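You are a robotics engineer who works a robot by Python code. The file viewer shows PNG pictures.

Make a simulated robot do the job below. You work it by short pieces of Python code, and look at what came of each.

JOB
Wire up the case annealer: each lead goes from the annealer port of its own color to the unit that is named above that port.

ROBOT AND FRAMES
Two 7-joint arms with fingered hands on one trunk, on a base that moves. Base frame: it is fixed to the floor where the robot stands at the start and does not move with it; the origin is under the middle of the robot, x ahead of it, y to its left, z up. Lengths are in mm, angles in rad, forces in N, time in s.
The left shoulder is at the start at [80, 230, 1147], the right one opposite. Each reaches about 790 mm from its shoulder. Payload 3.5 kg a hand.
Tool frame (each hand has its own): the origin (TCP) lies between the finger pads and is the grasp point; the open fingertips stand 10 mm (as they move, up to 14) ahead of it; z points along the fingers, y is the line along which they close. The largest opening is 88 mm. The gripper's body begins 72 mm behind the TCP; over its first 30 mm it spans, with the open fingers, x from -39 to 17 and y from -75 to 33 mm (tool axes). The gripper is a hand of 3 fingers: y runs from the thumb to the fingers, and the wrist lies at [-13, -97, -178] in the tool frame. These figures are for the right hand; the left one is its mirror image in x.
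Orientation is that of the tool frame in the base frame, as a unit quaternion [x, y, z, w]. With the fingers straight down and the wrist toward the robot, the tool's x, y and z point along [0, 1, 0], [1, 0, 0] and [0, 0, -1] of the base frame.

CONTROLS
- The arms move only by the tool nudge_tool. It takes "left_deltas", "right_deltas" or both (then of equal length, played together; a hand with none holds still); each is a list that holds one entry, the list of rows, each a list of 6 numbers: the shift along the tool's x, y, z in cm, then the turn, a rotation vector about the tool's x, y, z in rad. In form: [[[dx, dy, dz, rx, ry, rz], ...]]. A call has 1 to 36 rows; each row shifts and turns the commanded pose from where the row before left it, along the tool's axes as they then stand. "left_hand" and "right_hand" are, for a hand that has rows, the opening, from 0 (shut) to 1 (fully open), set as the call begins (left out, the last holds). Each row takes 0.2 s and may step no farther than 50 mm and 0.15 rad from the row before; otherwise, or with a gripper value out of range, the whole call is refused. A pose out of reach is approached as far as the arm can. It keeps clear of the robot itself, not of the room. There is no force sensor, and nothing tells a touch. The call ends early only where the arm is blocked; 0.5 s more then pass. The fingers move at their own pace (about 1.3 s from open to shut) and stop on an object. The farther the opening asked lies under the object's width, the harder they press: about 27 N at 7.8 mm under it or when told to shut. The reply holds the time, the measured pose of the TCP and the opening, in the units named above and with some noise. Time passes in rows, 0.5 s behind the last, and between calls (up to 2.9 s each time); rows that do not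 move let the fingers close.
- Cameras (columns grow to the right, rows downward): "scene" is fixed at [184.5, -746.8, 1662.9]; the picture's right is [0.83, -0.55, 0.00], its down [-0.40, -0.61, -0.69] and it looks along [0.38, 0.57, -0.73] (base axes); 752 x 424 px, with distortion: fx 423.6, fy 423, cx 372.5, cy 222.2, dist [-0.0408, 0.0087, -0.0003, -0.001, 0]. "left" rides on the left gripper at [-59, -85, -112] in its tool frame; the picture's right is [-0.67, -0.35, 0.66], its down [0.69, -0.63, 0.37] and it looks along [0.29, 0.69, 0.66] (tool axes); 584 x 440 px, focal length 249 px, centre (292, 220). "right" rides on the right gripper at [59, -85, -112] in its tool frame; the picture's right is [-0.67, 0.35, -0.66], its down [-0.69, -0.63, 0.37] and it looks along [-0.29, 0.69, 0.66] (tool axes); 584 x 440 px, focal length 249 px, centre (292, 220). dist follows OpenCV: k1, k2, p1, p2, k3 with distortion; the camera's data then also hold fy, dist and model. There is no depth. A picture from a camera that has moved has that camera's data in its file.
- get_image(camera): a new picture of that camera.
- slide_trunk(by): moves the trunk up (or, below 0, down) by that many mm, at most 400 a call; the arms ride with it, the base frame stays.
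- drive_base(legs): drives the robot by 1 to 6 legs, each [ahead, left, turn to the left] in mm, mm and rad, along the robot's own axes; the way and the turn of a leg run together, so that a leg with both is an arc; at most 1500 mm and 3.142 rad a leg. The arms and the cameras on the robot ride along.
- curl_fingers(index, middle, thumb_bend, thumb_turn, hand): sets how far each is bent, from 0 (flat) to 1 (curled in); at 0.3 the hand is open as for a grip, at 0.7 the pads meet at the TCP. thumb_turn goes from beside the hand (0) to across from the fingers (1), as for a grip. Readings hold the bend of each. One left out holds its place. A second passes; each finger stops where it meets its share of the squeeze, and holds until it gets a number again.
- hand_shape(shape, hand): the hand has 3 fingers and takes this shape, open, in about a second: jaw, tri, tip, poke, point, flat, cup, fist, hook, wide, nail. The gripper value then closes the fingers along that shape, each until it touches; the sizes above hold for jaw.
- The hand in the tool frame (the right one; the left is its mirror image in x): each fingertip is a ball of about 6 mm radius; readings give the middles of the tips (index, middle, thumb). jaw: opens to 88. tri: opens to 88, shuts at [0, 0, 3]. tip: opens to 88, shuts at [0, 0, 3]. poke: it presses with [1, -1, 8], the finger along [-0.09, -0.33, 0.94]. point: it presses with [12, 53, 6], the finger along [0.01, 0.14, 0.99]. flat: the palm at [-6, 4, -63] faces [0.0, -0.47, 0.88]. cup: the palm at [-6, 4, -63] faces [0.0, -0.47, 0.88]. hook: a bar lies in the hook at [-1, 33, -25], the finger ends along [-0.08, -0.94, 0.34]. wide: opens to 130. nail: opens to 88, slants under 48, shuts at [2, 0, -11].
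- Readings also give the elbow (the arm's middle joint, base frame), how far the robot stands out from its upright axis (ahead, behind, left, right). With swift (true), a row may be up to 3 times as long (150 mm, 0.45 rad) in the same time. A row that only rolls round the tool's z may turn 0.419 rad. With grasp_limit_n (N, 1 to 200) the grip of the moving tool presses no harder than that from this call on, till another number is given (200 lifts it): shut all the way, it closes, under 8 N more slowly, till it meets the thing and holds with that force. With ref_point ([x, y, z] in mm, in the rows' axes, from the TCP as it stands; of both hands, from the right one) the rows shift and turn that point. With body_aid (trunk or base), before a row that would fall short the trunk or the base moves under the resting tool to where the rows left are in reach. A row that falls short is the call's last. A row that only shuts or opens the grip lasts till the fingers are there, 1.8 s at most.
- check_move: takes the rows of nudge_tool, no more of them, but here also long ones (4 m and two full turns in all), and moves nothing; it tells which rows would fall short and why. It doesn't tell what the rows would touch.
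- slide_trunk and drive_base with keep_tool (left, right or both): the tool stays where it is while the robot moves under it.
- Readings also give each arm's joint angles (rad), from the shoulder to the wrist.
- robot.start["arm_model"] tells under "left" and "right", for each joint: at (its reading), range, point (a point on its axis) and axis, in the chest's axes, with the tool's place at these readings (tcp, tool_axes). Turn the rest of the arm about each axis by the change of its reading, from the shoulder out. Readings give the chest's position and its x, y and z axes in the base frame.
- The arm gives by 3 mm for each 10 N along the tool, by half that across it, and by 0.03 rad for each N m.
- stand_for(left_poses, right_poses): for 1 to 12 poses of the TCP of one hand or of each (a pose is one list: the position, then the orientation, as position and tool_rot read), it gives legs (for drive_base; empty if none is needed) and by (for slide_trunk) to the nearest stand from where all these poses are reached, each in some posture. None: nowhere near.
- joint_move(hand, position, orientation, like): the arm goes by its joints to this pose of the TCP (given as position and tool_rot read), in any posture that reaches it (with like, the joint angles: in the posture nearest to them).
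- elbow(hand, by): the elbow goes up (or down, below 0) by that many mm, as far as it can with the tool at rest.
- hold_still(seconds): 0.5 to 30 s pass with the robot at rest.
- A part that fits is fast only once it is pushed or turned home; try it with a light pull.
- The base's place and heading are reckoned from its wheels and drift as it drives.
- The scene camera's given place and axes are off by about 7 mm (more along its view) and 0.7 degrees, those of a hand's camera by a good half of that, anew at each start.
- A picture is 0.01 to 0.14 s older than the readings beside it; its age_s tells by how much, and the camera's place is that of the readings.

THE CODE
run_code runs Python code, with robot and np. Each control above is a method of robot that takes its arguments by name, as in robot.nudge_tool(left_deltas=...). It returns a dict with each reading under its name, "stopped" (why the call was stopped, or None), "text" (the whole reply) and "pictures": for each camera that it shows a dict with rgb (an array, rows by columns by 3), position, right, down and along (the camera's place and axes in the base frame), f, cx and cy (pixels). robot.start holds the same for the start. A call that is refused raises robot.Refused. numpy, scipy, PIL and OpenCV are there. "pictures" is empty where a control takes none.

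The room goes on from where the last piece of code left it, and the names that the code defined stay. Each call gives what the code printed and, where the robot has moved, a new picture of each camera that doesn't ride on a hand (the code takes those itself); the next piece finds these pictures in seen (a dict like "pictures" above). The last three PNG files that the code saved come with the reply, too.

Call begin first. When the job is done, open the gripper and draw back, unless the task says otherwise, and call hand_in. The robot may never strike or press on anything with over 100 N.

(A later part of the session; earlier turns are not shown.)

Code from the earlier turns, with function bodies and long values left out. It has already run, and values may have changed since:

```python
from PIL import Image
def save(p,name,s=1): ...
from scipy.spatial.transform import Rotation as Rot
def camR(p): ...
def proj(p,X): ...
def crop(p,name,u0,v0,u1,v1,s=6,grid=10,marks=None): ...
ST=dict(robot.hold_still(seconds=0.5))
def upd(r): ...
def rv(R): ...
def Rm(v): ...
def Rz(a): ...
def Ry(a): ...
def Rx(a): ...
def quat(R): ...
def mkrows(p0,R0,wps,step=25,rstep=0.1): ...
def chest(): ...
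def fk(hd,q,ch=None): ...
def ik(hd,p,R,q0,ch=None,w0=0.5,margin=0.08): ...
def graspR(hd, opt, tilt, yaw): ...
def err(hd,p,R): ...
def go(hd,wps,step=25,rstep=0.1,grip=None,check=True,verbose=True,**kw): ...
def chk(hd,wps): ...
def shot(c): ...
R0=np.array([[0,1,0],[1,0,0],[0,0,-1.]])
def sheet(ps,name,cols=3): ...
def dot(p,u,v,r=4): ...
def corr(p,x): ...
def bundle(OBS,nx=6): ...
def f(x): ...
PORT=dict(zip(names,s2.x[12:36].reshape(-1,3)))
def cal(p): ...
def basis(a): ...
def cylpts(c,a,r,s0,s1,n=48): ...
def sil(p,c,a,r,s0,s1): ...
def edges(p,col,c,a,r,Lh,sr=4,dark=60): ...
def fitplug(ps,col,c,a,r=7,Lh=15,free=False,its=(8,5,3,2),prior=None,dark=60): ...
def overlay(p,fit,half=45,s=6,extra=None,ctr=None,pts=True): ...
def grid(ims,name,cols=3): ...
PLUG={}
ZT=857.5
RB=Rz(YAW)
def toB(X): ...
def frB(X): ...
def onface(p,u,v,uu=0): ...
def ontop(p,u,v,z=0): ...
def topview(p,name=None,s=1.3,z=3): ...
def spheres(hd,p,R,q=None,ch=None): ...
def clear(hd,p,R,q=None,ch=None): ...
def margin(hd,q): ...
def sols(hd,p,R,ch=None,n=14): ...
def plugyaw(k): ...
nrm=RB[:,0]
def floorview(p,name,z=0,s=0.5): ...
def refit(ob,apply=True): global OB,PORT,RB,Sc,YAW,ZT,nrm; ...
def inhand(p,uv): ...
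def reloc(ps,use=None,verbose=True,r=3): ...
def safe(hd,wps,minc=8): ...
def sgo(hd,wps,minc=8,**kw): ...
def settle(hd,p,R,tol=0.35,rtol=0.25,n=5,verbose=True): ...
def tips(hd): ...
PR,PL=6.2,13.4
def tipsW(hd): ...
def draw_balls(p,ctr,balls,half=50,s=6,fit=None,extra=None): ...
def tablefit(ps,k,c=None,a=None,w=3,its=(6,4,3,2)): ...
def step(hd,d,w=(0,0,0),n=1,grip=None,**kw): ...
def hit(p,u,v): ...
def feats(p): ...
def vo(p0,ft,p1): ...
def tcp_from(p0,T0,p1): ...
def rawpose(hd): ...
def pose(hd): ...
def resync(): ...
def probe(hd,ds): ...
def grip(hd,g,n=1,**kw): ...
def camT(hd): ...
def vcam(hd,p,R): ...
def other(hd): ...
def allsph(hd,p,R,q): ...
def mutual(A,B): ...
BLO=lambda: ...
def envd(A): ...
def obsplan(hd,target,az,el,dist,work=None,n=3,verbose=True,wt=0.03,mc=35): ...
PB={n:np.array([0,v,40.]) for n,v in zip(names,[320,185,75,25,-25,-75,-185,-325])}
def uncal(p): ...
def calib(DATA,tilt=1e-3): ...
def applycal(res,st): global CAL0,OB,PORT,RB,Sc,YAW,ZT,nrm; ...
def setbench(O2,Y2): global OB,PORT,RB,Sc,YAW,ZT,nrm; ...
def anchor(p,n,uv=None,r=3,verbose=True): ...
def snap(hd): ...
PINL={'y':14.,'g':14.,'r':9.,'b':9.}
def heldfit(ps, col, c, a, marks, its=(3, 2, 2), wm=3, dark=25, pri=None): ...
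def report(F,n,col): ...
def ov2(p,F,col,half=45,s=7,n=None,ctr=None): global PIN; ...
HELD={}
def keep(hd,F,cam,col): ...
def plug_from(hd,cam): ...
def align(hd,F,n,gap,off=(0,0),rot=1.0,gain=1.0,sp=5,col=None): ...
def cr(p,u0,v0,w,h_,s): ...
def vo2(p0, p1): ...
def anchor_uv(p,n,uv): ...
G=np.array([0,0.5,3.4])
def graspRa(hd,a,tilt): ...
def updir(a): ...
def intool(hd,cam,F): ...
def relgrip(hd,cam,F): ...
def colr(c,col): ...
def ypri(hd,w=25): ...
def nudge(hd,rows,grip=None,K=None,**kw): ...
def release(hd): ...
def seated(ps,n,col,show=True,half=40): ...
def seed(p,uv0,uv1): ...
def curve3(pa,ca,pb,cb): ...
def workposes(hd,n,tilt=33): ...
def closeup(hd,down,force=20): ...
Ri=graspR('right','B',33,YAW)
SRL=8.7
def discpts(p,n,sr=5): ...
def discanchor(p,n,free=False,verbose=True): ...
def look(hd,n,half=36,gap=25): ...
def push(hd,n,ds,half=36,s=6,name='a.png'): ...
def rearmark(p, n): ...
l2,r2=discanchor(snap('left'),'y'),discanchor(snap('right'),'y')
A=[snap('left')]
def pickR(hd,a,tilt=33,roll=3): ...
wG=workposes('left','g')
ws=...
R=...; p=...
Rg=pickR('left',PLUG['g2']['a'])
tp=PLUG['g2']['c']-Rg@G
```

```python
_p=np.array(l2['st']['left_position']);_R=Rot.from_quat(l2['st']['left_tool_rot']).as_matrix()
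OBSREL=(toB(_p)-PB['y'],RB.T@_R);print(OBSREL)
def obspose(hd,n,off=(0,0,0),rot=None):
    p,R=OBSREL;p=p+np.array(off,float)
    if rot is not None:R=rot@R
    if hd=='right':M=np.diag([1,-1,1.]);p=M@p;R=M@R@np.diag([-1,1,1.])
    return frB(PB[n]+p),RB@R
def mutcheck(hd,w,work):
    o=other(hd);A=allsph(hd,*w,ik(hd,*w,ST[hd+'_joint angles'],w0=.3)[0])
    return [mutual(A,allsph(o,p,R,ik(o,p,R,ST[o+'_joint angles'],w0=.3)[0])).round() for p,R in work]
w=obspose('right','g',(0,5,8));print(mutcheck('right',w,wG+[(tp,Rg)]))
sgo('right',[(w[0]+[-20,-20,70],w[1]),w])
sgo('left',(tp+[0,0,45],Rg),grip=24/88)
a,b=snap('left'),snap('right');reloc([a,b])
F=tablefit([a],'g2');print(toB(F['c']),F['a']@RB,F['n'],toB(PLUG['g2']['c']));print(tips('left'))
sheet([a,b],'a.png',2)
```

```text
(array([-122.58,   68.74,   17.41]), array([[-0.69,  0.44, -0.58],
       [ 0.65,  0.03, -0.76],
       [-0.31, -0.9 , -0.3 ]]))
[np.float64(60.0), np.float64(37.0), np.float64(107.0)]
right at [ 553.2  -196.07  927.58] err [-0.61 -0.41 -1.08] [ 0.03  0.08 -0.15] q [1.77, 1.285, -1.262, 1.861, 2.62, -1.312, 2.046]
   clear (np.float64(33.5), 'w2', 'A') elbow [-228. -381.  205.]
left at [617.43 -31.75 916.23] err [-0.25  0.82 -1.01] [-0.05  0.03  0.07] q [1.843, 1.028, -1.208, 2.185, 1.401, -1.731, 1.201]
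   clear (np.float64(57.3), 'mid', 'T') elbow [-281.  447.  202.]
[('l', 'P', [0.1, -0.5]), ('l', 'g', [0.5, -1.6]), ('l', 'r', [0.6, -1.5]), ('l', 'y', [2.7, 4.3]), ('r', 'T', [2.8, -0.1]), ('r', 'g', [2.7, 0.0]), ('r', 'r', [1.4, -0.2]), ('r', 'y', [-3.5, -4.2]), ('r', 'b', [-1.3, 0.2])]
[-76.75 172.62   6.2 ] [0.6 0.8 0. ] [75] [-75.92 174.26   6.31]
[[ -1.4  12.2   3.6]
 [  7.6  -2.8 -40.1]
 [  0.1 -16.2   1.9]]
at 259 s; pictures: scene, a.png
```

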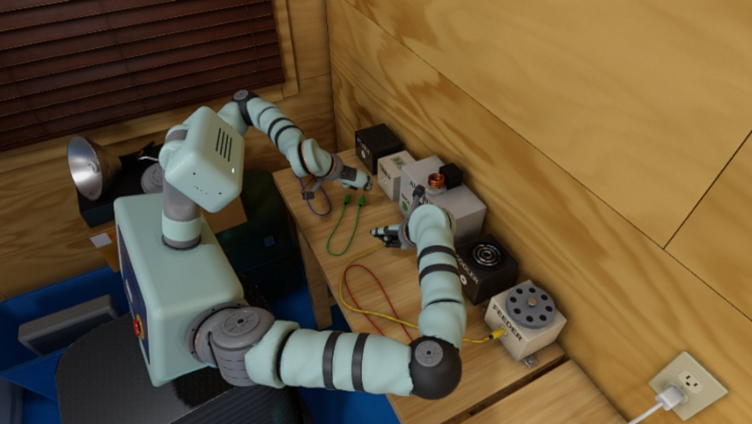

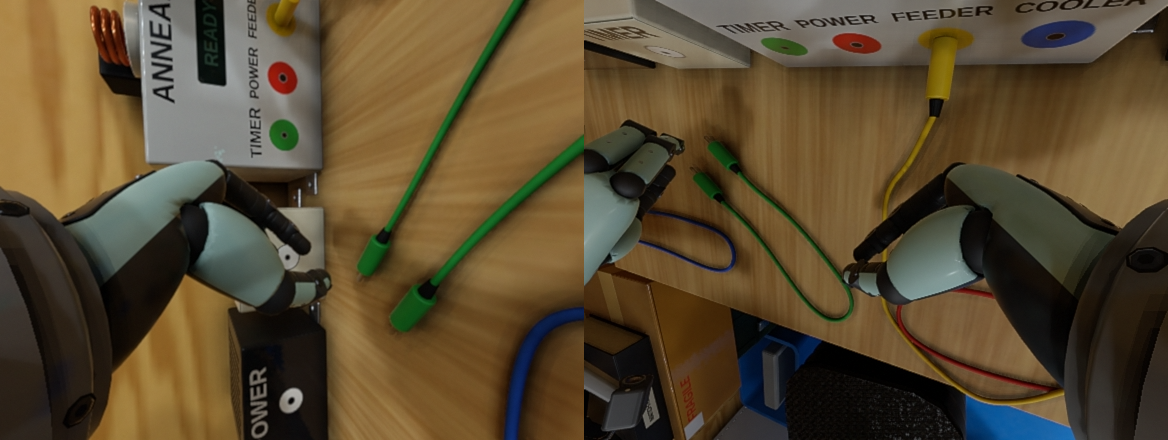

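```python
def hover(hd,k,F,tilt=33,s=-1.0):
    PLUG[k].update(F);Rg=pickR(hd,F['a'],tilt);c=F['c'].copy();c[2]=ZT+6.2;tp=c-Rg@G+s*F['a']
    go(hd,[(tp+[0,0,20],Rg),(tp+[0,0,5],Rg)],step=7)
    r=snap(hd);F2=tablefit([r],k);print(toB(F2['c']),F2['a']@RB,F2['n'],round(F2['res'],2));relgrip(hd,r,F2);print(tips(hd))
    grid([draw_balls(r,F2['c'],tipsW(hd)[[0,2]],55,7,F2)],'a.png',1);return F2
grip('left',32/88);grip('left',24/88,n=2)
F2=hover('left','g2',F)
```

```text
width 30.6 tips [[-0.1, 22.2, 2.6], [7.4, -2.8, -39.2], [0.2, -22.0, 3.4]]
width 26.2 tips [[0.1, 18.0, 2.7], [6.8, -3.5, -39.8], [-0.1, -18.0, 1.8]]
left at [615.28 -33.5  875.08] err [0.21 0.3  0.03] [-0.01  0.02 -0.11] q [1.761, 0.988, -1.257, 2.201, 1.279, -1.738, 1.269]
[-73.36 174.24   6.2 ] [0.58 0.81 0.  ] [40] 0.06
plug in tool [ 0.9   1.9  11.53] [ 0.84 -0.02  0.55] | pinch rel plug: along -5.9 side -2.3 above 7.6 each [7.  8.3]
[[  0.1  18.    2.7]
 [  6.8  -2.8 -38.8]
 [  0.  -18.6   1. ]]
at 262 s; pictures: scene, a.png
```

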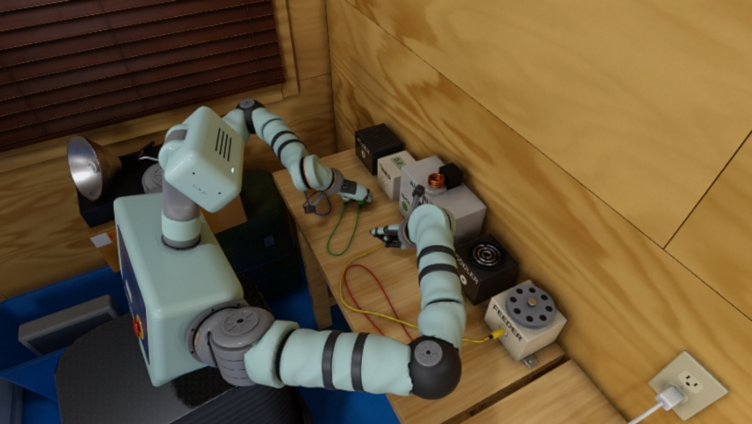

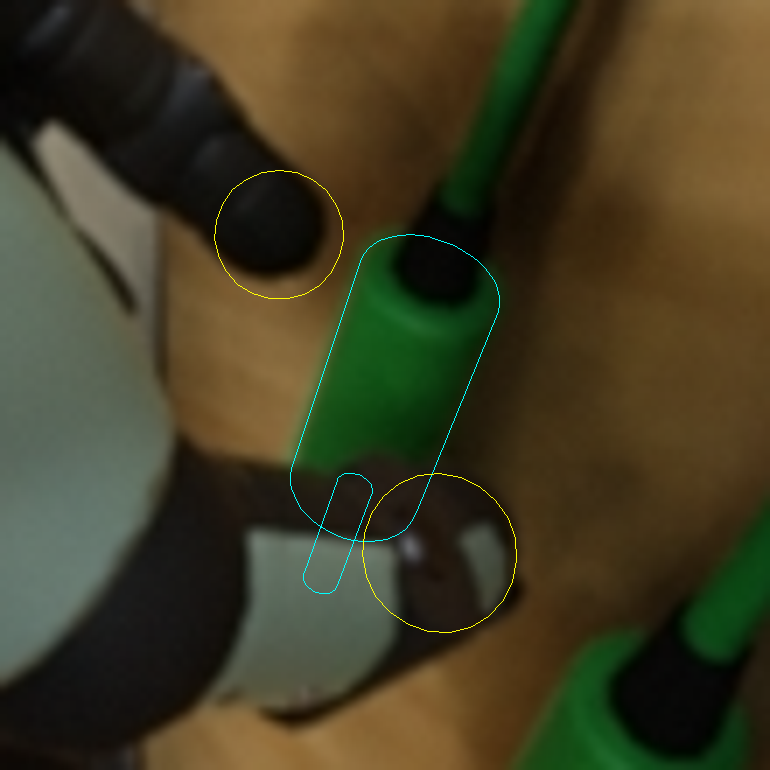

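```python
def touchfit(hd,k):
    r=snap(hd);t,C=camT(hd);Rt=camR(r).T@C.T;pt=r['position']-Rt@t;z=(pt+tips(hd)[[0,2]]@Rt.T)[:,2].mean()
    r=dict(r,position=r['position']+[0,0,ZT+6.1-z]);F=tablefit([r],k);print('zfix',round(ZT+6.1-z,1),F['n'],round(F['res'],2));c,a=relgrip(hd,r,F)
    grid([ov2(r,F,k[0],45,8,None,F['c'])],'b.png',1);return c,a
step('left',1.0*F2['a']+0.8*pose('left')[1][:,1],K=0)
p1=probe('left',[(0,0,-3),(0,0,-2),(0,0,-1.5),(0,0,-1.5),(0,0,-1.)])
c,a=touchfit('left','g2');print('lag',pose('left')[0]-rawpose('left')[0])
```

```text
[ 0.  0. -3.] read [616.5 -32.7 872.8] true [ 1.21 -0.27 -2.61] tips [  0.1  18.    2.7   0.  -18.6   1. ]
[ 0.  0. -5.] read [616.  -33.7 871.8] true [ 0.91 -0.28 -4.38] tips [  0.1  18.    2.7   0.  -18.6   1. ]
[ 0.   0.  -6.5] read [615.7 -33.9 871.5] true [ 0.66 -0.36 -4.81] tips [  0.1  18.    2.7   0.9 -17.5   2.5]
[ 0.  0. -8.] read [615.5 -34.7 869.2] true [ 0.03 -1.11 -5.16] tips [  0.1  18.    2.7   1.3 -17.8   2.9]
[ 0.  0. -9.] read [615.8 -34.2 869. ] true [ 0.22 -0.67 -5.35] tips [  0.1  18.    2.7   2.1 -19.1   1.8]
zfix -1.9 [28] 0.03
plug in tool [ 2.23 -2.53  2.75] [ 0.84 -0.02  0.55] | pinch rel plug: along -1.3 side 2.0 above -0.2 each [-1.1  0.7]
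lag [ 0.74  0.89 -2.88]
at 265 s; pictures: scene, b.png
```

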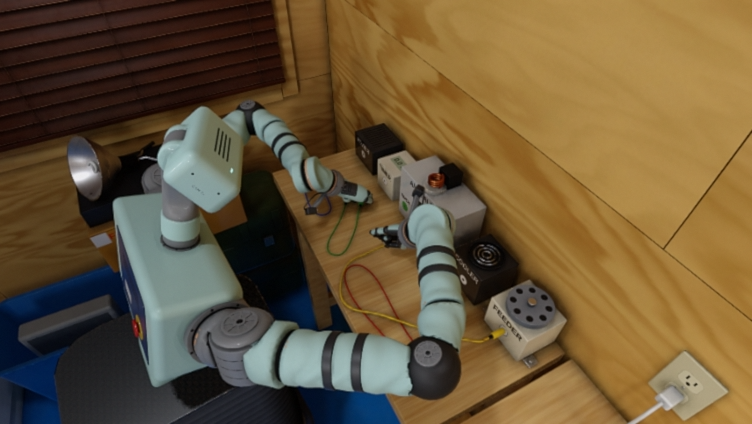

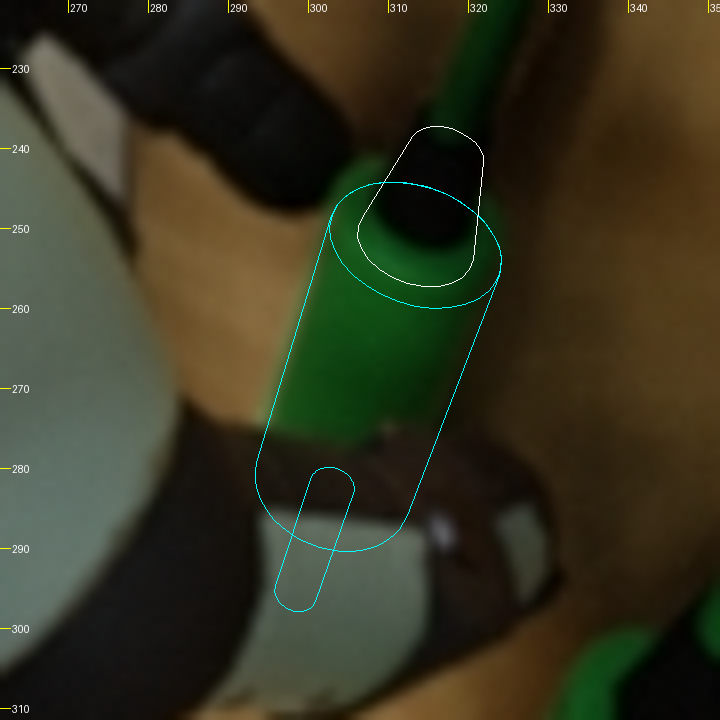

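```python
step('left',[0,0,5.5],K=0);step('left',-2.0*F2['a']-1.3*pose('left')[1][:,1],K=0)
g1=closeup('left',3.6)
```

```text
lag z -2.2487830858982534
width 6.6 tips [[-0.8, 10.1, 3.4], [6.8, -3.3, -43.8], [2.0, -9.2, 1.8]]
6.2 [-0.8 10.1  3.4  2.  -9.2  1.8]
5.8 [-0.9 10.6  4.4  0.2 -9.6  2.5]
at 271 s; pictures: scene, a.png
```

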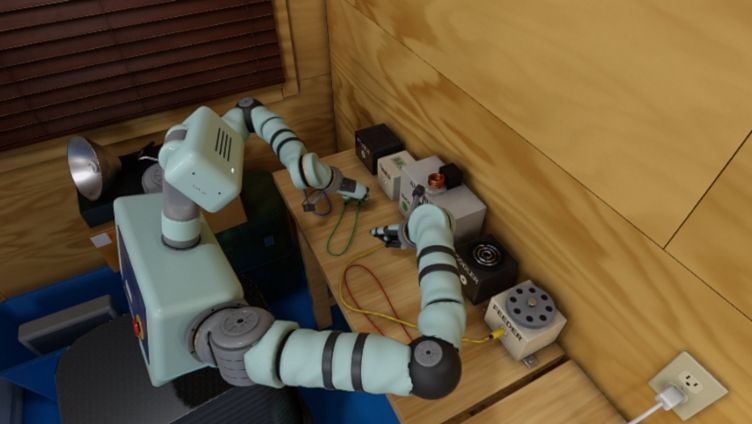

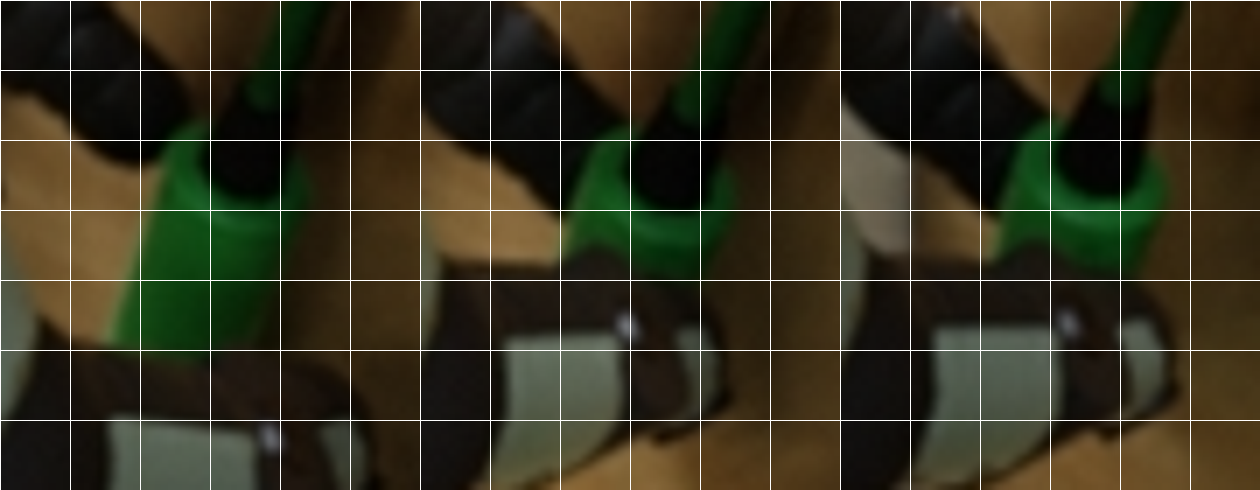

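```python
Ri=pickR('left',nrm);p,R=pose('left');HELD.pop('right',None);HELD.pop('left',None)
sgo('left',[(p+RB@[8,0,25],R),(frB([-55,125,46]),pickR('left',Rz(25)@nrm)),(PORT['g']-52*nrm-Ri@G,Ri)],step=14,rstep=0.06)
def look(hd,n,half=36,gap=25):
    o=other(hd);a,b=snap(o),snap(hd);print(ST[hd+'_grip_width'],tips(hd)[[0,2]].ravel())
    a,b=discanchor(a,n),discanchor(b,n)
    q=proj(a,np.array([PORT[n]+4*nrm,PORT[n]-(gap+45)*nrm]));lo=(q.min(0)-[30,12]).astype(int);hi=(q.max(0)+[30,12]).astype(int)
    crop(a,'a.png',lo[0],lo[1],hi[0],hi[1],int(1100/(hi-lo).max()),5,proj(a,PORT[n]))
    u0=240 if hd=='right' else 264;crop(b,'b.png',u0,220,u0+80,330,9,5,proj(b,PORT[n]))
    if hd in HELD:
        F=plug_from(hd,b);col=HELD[hd]['col'];report(F,n,col);print('predicted in observer: tip',proj(a,F['c']+(PL+PINL[col])*F['a']),'base',proj(a,F['c']+PL*F['a']),'end',proj(a,F['c']-(PL+SRL)*F['a']),'| own: end',proj(b,F['c']-(PL+SRL)*F['a']),'rear',proj(b,F['c']-PL*F['a']))
    return a,b
oa,wa=look('left','g')
```

```text
left at [ 628.52 -130.82  904.56] err [ 0.94  0.27 -0.65] [ 0.07 -0.   -0.13] q [1.676, 0.927, -1.054, 1.909, 1.614, -1.016, -0.175]
   clear (np.float64(54.4), 'mid', 'A') elbow [-271.  436.  154.]
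6.7 [-0.9 10.6  4.4  0.5 -9.5  2.3]
disc right g 90 res 0.08 shift [-0.94  1.6   0.93] hole px [201.03  46.33] r 13.78
disc left g 66 res 0.06 shift [ 0.1   0.55 -0.5 ] hole px [292.65 309.5 ] r 13.78
at 276 s; pictures: scene, a.png, b.png
```

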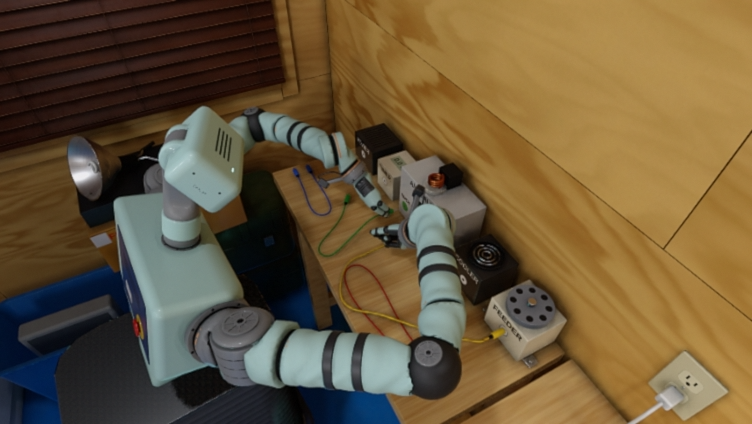

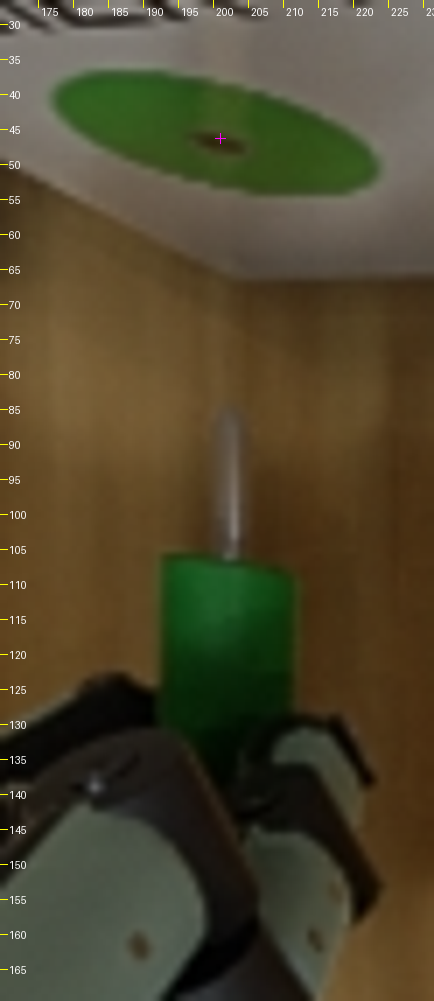

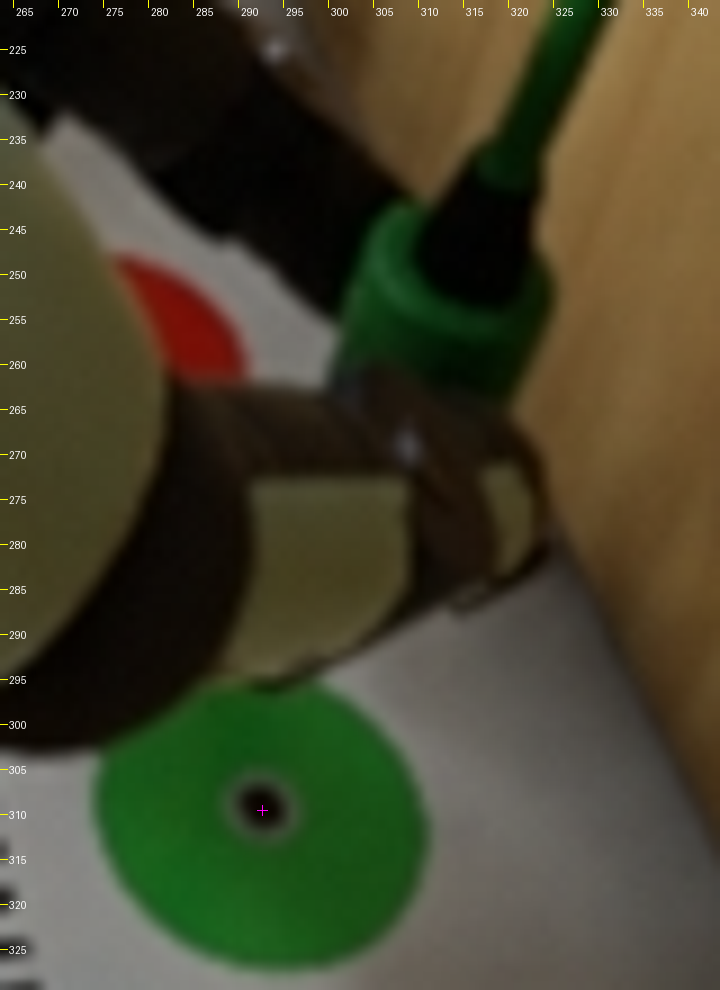

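```python
def fitheld(hd,n,col,oa,wa,tip,base,end,rear,oend=None,first=False,show=True):
    if first or hd not in HELD:p,R=pose(hd);c0,a0=p+R@G,nrm
    else:F=plug_from(hd,wa);c0,a0=F['c'],F['a']
    m=[(0,PL+PINL[col],*tip),(0,PL,*base),(1,-PL-SRL,*end),(1,-PL,*rear)]+([(0,-PL-SRL,*oend)] if oend else [])
    F=heldfit([oa,wa],col,c0,a0,m,dark=15 if col in'gb' else 25)
    report(F,n,col);keep(hd,F,wa,col);relgrip(hd,wa,F)
    if show:grid([ov2(x,F,col,45,7,n,F['c']+12*nrm) for x in(oa,wa)],'c.png',2)
    return F
Fn=fitheld('left','g','g',oa,wa,(202.6,84.3),(202.3,107.8),(320.2,236.8),(314.7,249.3))
align('left',Fn,'g',4)
oa,wa=look('left','g',gap=4)
```

```text
marks only [-49.67  73.75  40.16] [ 1.   -0.02  0.05] | fit [-49.58  74.92  40.  ] [ 1.   -0.02 -0.01] [62, 27] 0.16 mark res [-0.   0.7 -0.  -0.  -1.6  2.6 -0.   0.7]
tip rel hole [-22.19  -0.64  -0.38] yaw -1.2 pitch -0.8
plug in tool [2.4 1.2 6.5] [0.83 0.02 0.56]
plug in tool [2.4 1.2 6.5] [0.83 0.02 0.56] | pinch rel plug: along -3.9 side -0.6 above 1.2 each [-0.1  2.4]
move [18.13 -0.02 -0.07] turn [-0.   -0.79  1.16]
5.3 [ -2.7   9.2   2.9   2.2 -10.9   3.2]
disc right g 74 res 0.08 shift [-0.86  1.49  0.87] hole px [200.87  46.39] r 13.78
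disc left g 45 res 0.06 shift [ 0.49  0.93 -0.14] hole px [298.   293.17] r 13.78
tip rel hole [-3.3   0.25 -0.3 ] yaw -0.2 pitch 0.0
predicted in observer: tip [200.9   52.48] base [201.1   76.79] end [201.58 133.63] | own: end [318.59 239.4 ] rear [314.66 249.98]
at 277 s; pictures: scene, c.png, a.png, b.png
```

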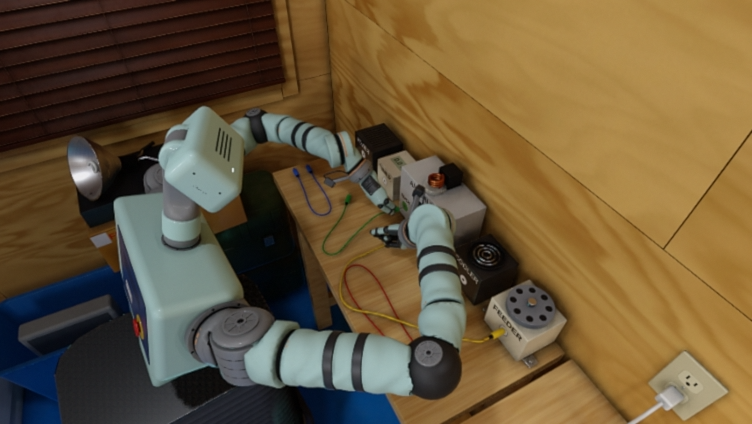

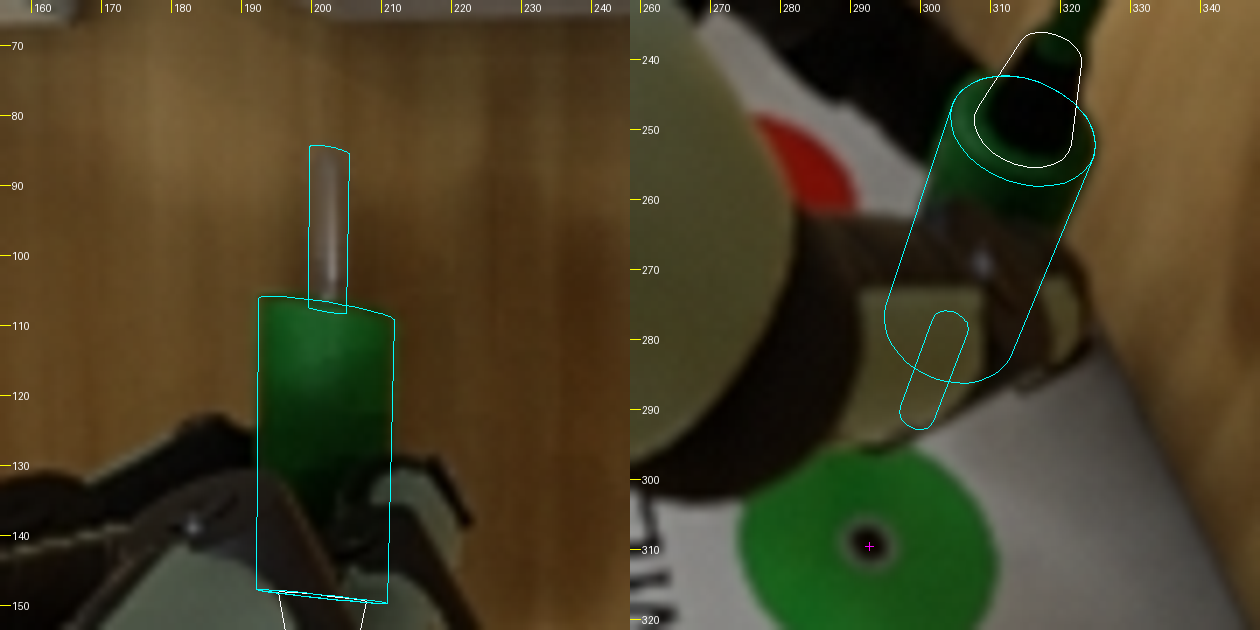

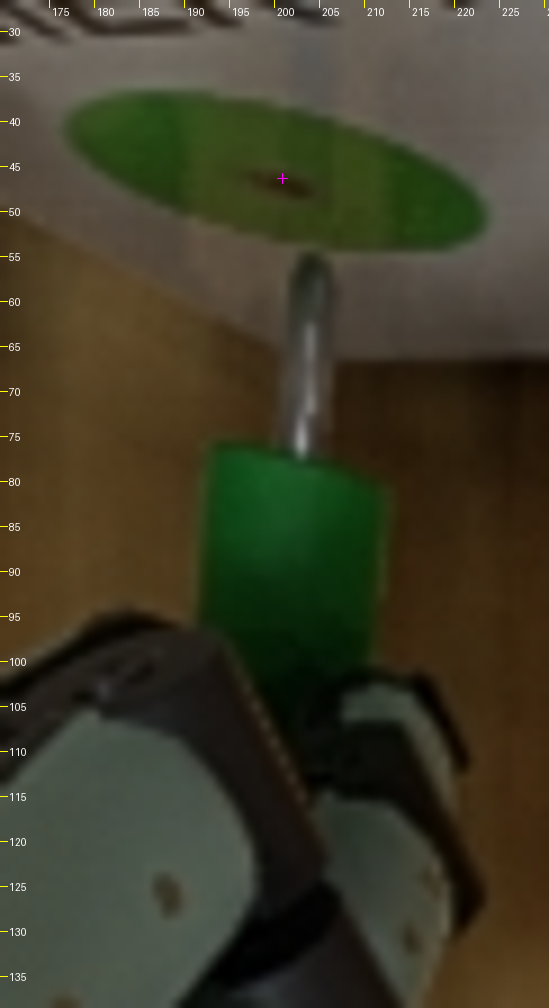

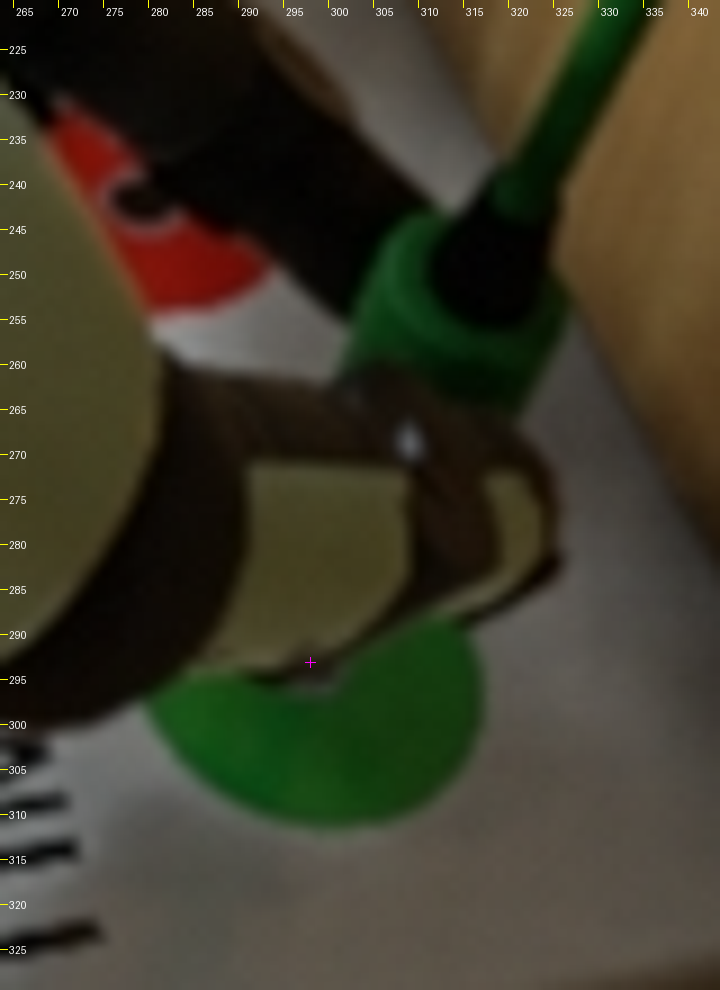

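```python
Fn=fitheld('left','g','g',oa,wa,(204.2,54.3),(202.8,78.5),(320.8,241.8),(316,252))
align('left',Fn,'g',2.5,rot=0.8)
oa,wa=look('left','g',gap=2)
```

```text
marks only [-31.4   75.91  39.38] [ 0.99 -0.1  -0.02] | fit [-31.69  75.88  39.39] [ 0.99 -0.1  -0.02] [64, 26] 0.18 mark res [ 0.4  0.6 -0.1  0.3 -0.   0.   0.4 -0.7]
tip rel hole [-4.44 -1.97 -1.08] yaw -6.0 pitch -1.0
plug in tool [1.43 0.63 6.18] [0.81 0.12 0.57]
plug in tool [1.43 0.63 6.18] [0.81 0.12 0.57] | pinch rel plug: along -3.3 side -1.1 above 1.6 each [0.3 2.9]
move [ 1.74 -0.75  0.63] turn [ 0.   -0.78  4.76]
6.5 [-2.7  9.2  2.9  1.3 -9.9  2.8]
disc right g 55 res 0.09 shift [-0.87  1.61  0.96] hole px [200.98  46.33] r 13.78
disc left g 39 res 0.04 shift [-0.08  0.42 -0.71] hole px [299.93 288.77] r 13.78
tip rel hole [-1.8  -0.55  0.29] yaw -1.4 pitch -0.3
predicted in observer: tip [201.43  49.37] base [201.18  73.89] end [200.6  131.19] | own: end [320.75 241.81] rear [316.36 251.28]
at 278 s; pictures: scene, c.png, a.png, b.png
```

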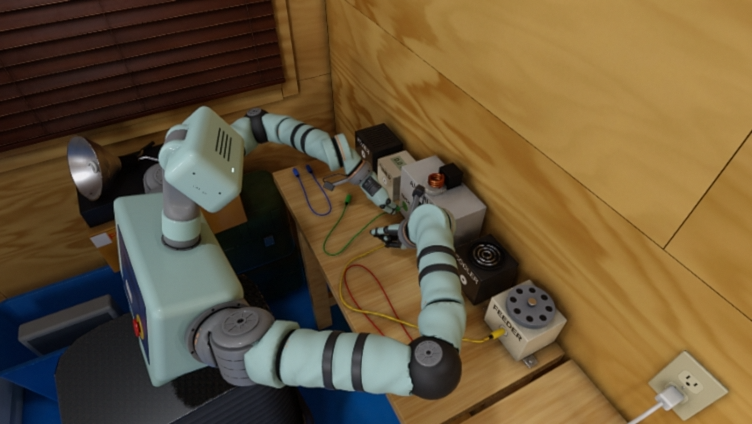

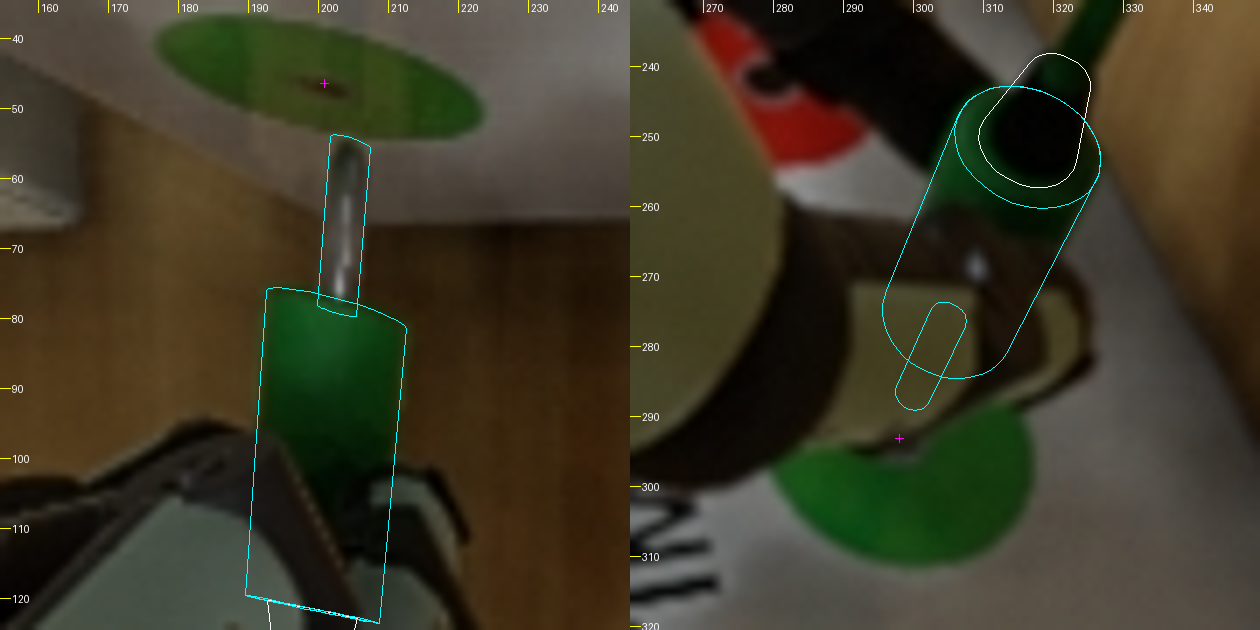

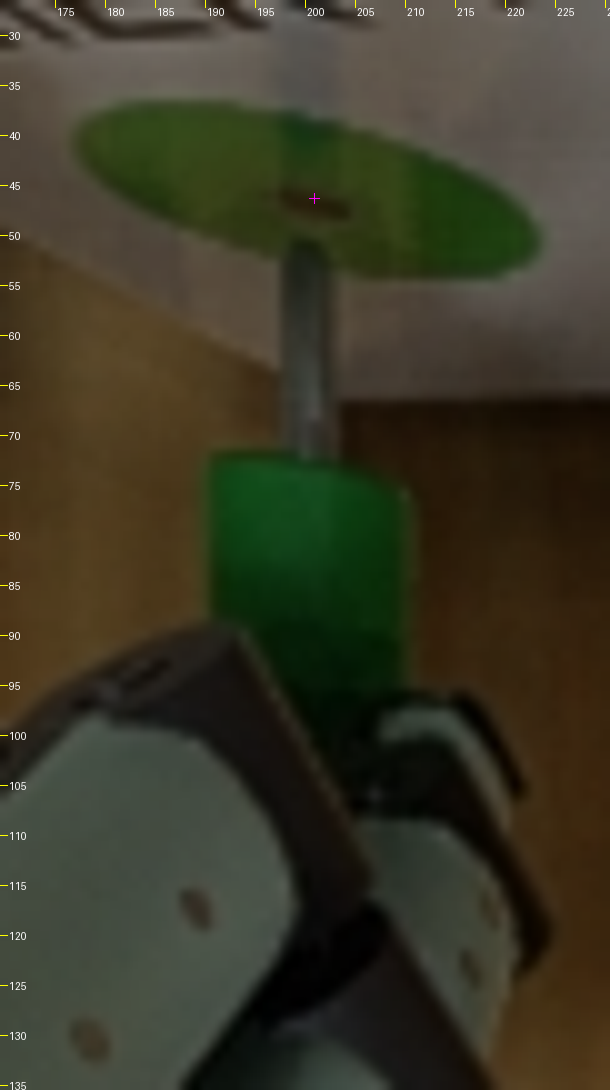

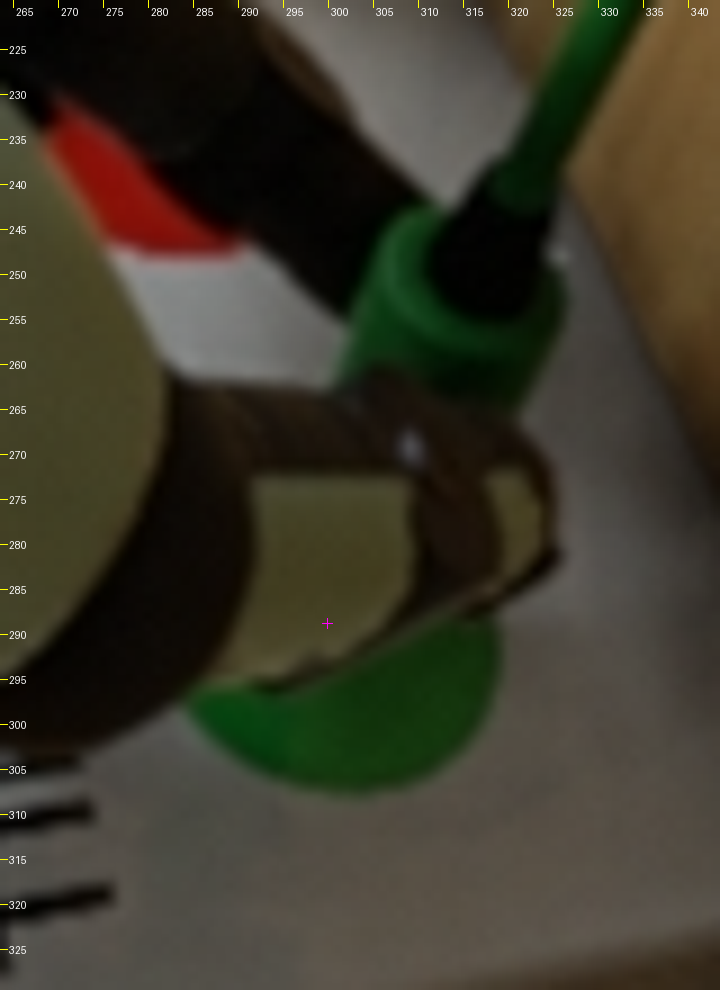

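```python
o1,w1=push('left','g',[(3,0,-0.3),3,3,3])
```

```text
cmd 3 read [ 3.    1.05 -0.6 ] lag [-0.06 -0.76  0.61] w 6.5
cmd 6 read [ 4.08 -0.43 -1.3 ] lag [1.86 0.72 1.31] w 6.5
cmd 9 read [ 7.83 -0.7  -0.4 ] lag [1.1  0.99 0.41] w 7.0
cmd 12 read [10.53 -0.49  1.1 ] lag [ 1.41  0.78 -1.09] w 5.7
at 281 s; pictures: scene, a.png
```

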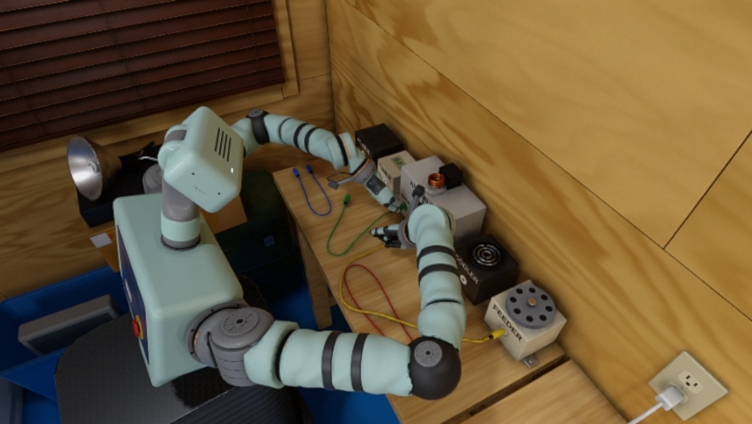

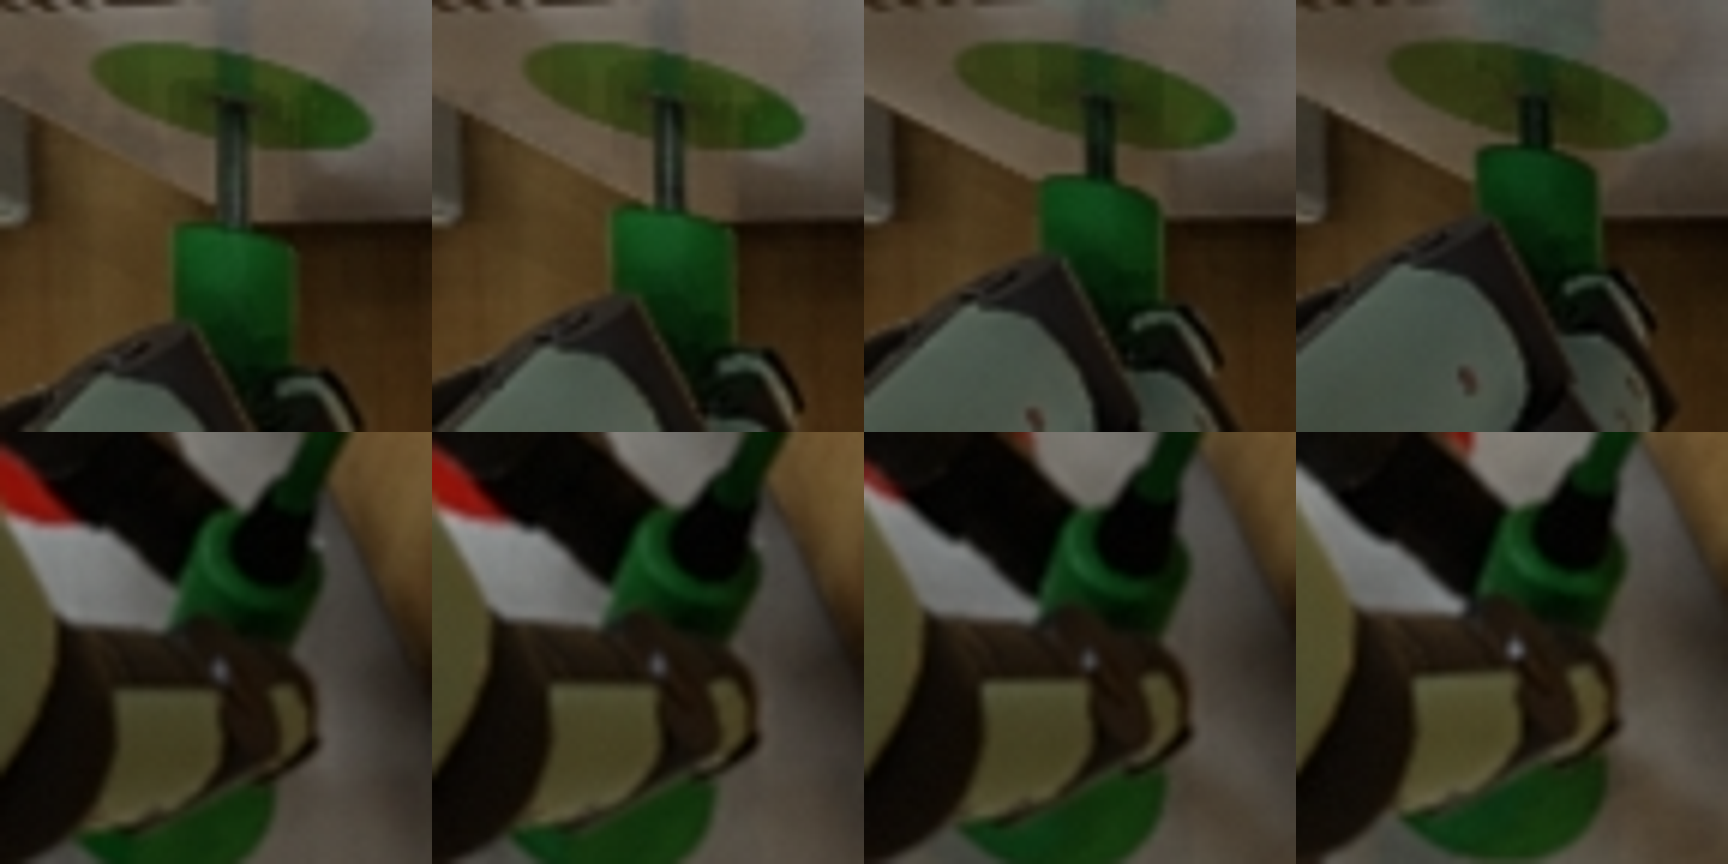

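```python
o1,w1=push('left','g',[3,3,2,1.5])
```

```text
cmd 3 read [1.67 0.4  1.  ] lag [ 2.74  0.38 -2.09] w 5.8
cmd 6 read [ 3.59  0.32 -1.1 ] lag [3.82 0.46 0.01] w 5.7
cmd 8 read [ 6.09  0.41 -0.6 ] lag [ 3.31  0.37 -0.49] w 6.2
cmd 9.5 read [ 6.94  0.91 -0.8 ] lag [ 3.97 -0.13 -0.29] w 6.3
at 288 s; pictures: scene, a.png
```

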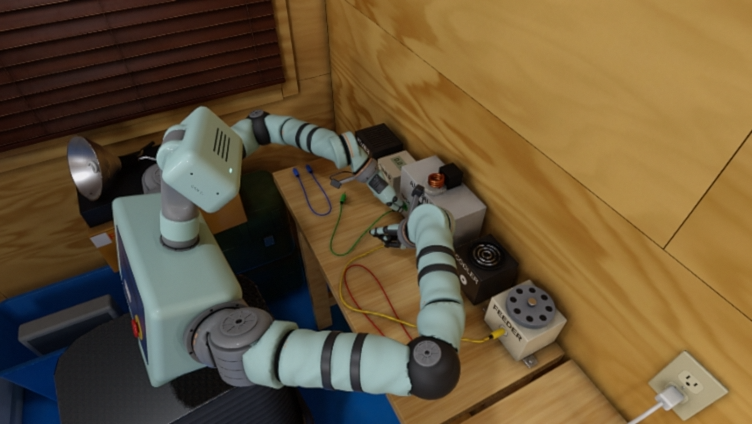

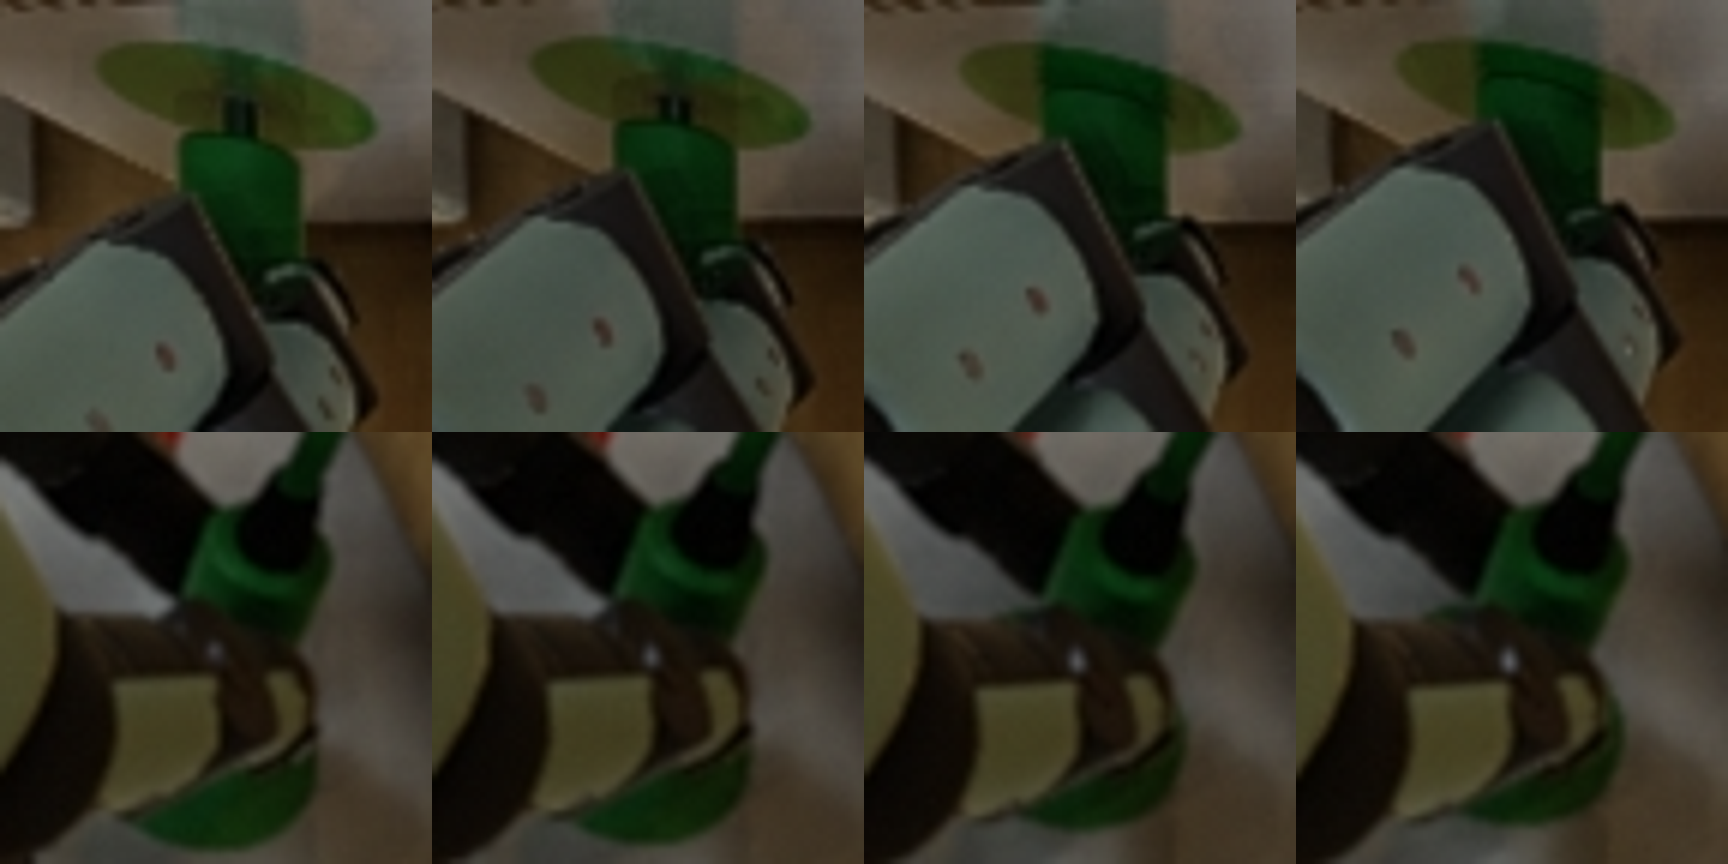

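```python
o1,w1=push('left','g',[1.5,-3.5],name='b.png')
release('left')
o2,w2=discanchor(snap('right'),'g'),discanchor(snap('left'),'g');print('rear',rearmark(o2,'g'))
grid(seated([o2,w2],'g','g'),'a.png',2);topview(snap('right'),'c.png')
```

```text
cmd 1.5 read [ 0.31 -0.06  0.1 ] lag [ 5.16 -0.07 -0.39] w 6.5
cmd -2.0 read [ 1.1  -0.78 -0.8 ] lag [0.87 0.65 0.51] w 6.5
width 31.9 tips [[0.1, 21.5, 2.8], [7.0, -3.4, -40.0], [0.0, -22.8, 2.3]]
disc right g 76 res 0.11 shift [-0.64  1.3   0.8 ] hole px [200.92  46.29] r 13.78
disc left g 74 res 0.06 shift [-0.16  0.36 -0.48] hole px [353.68 288.2 ] r 13.78
rear 27.200000000000102
gap 0.27961793501333876 off [-0.08  0.01] [ 1.  0. -0.] [87, 41]
at 293 s; pictures: scene, b.png, a.png, c.png
```

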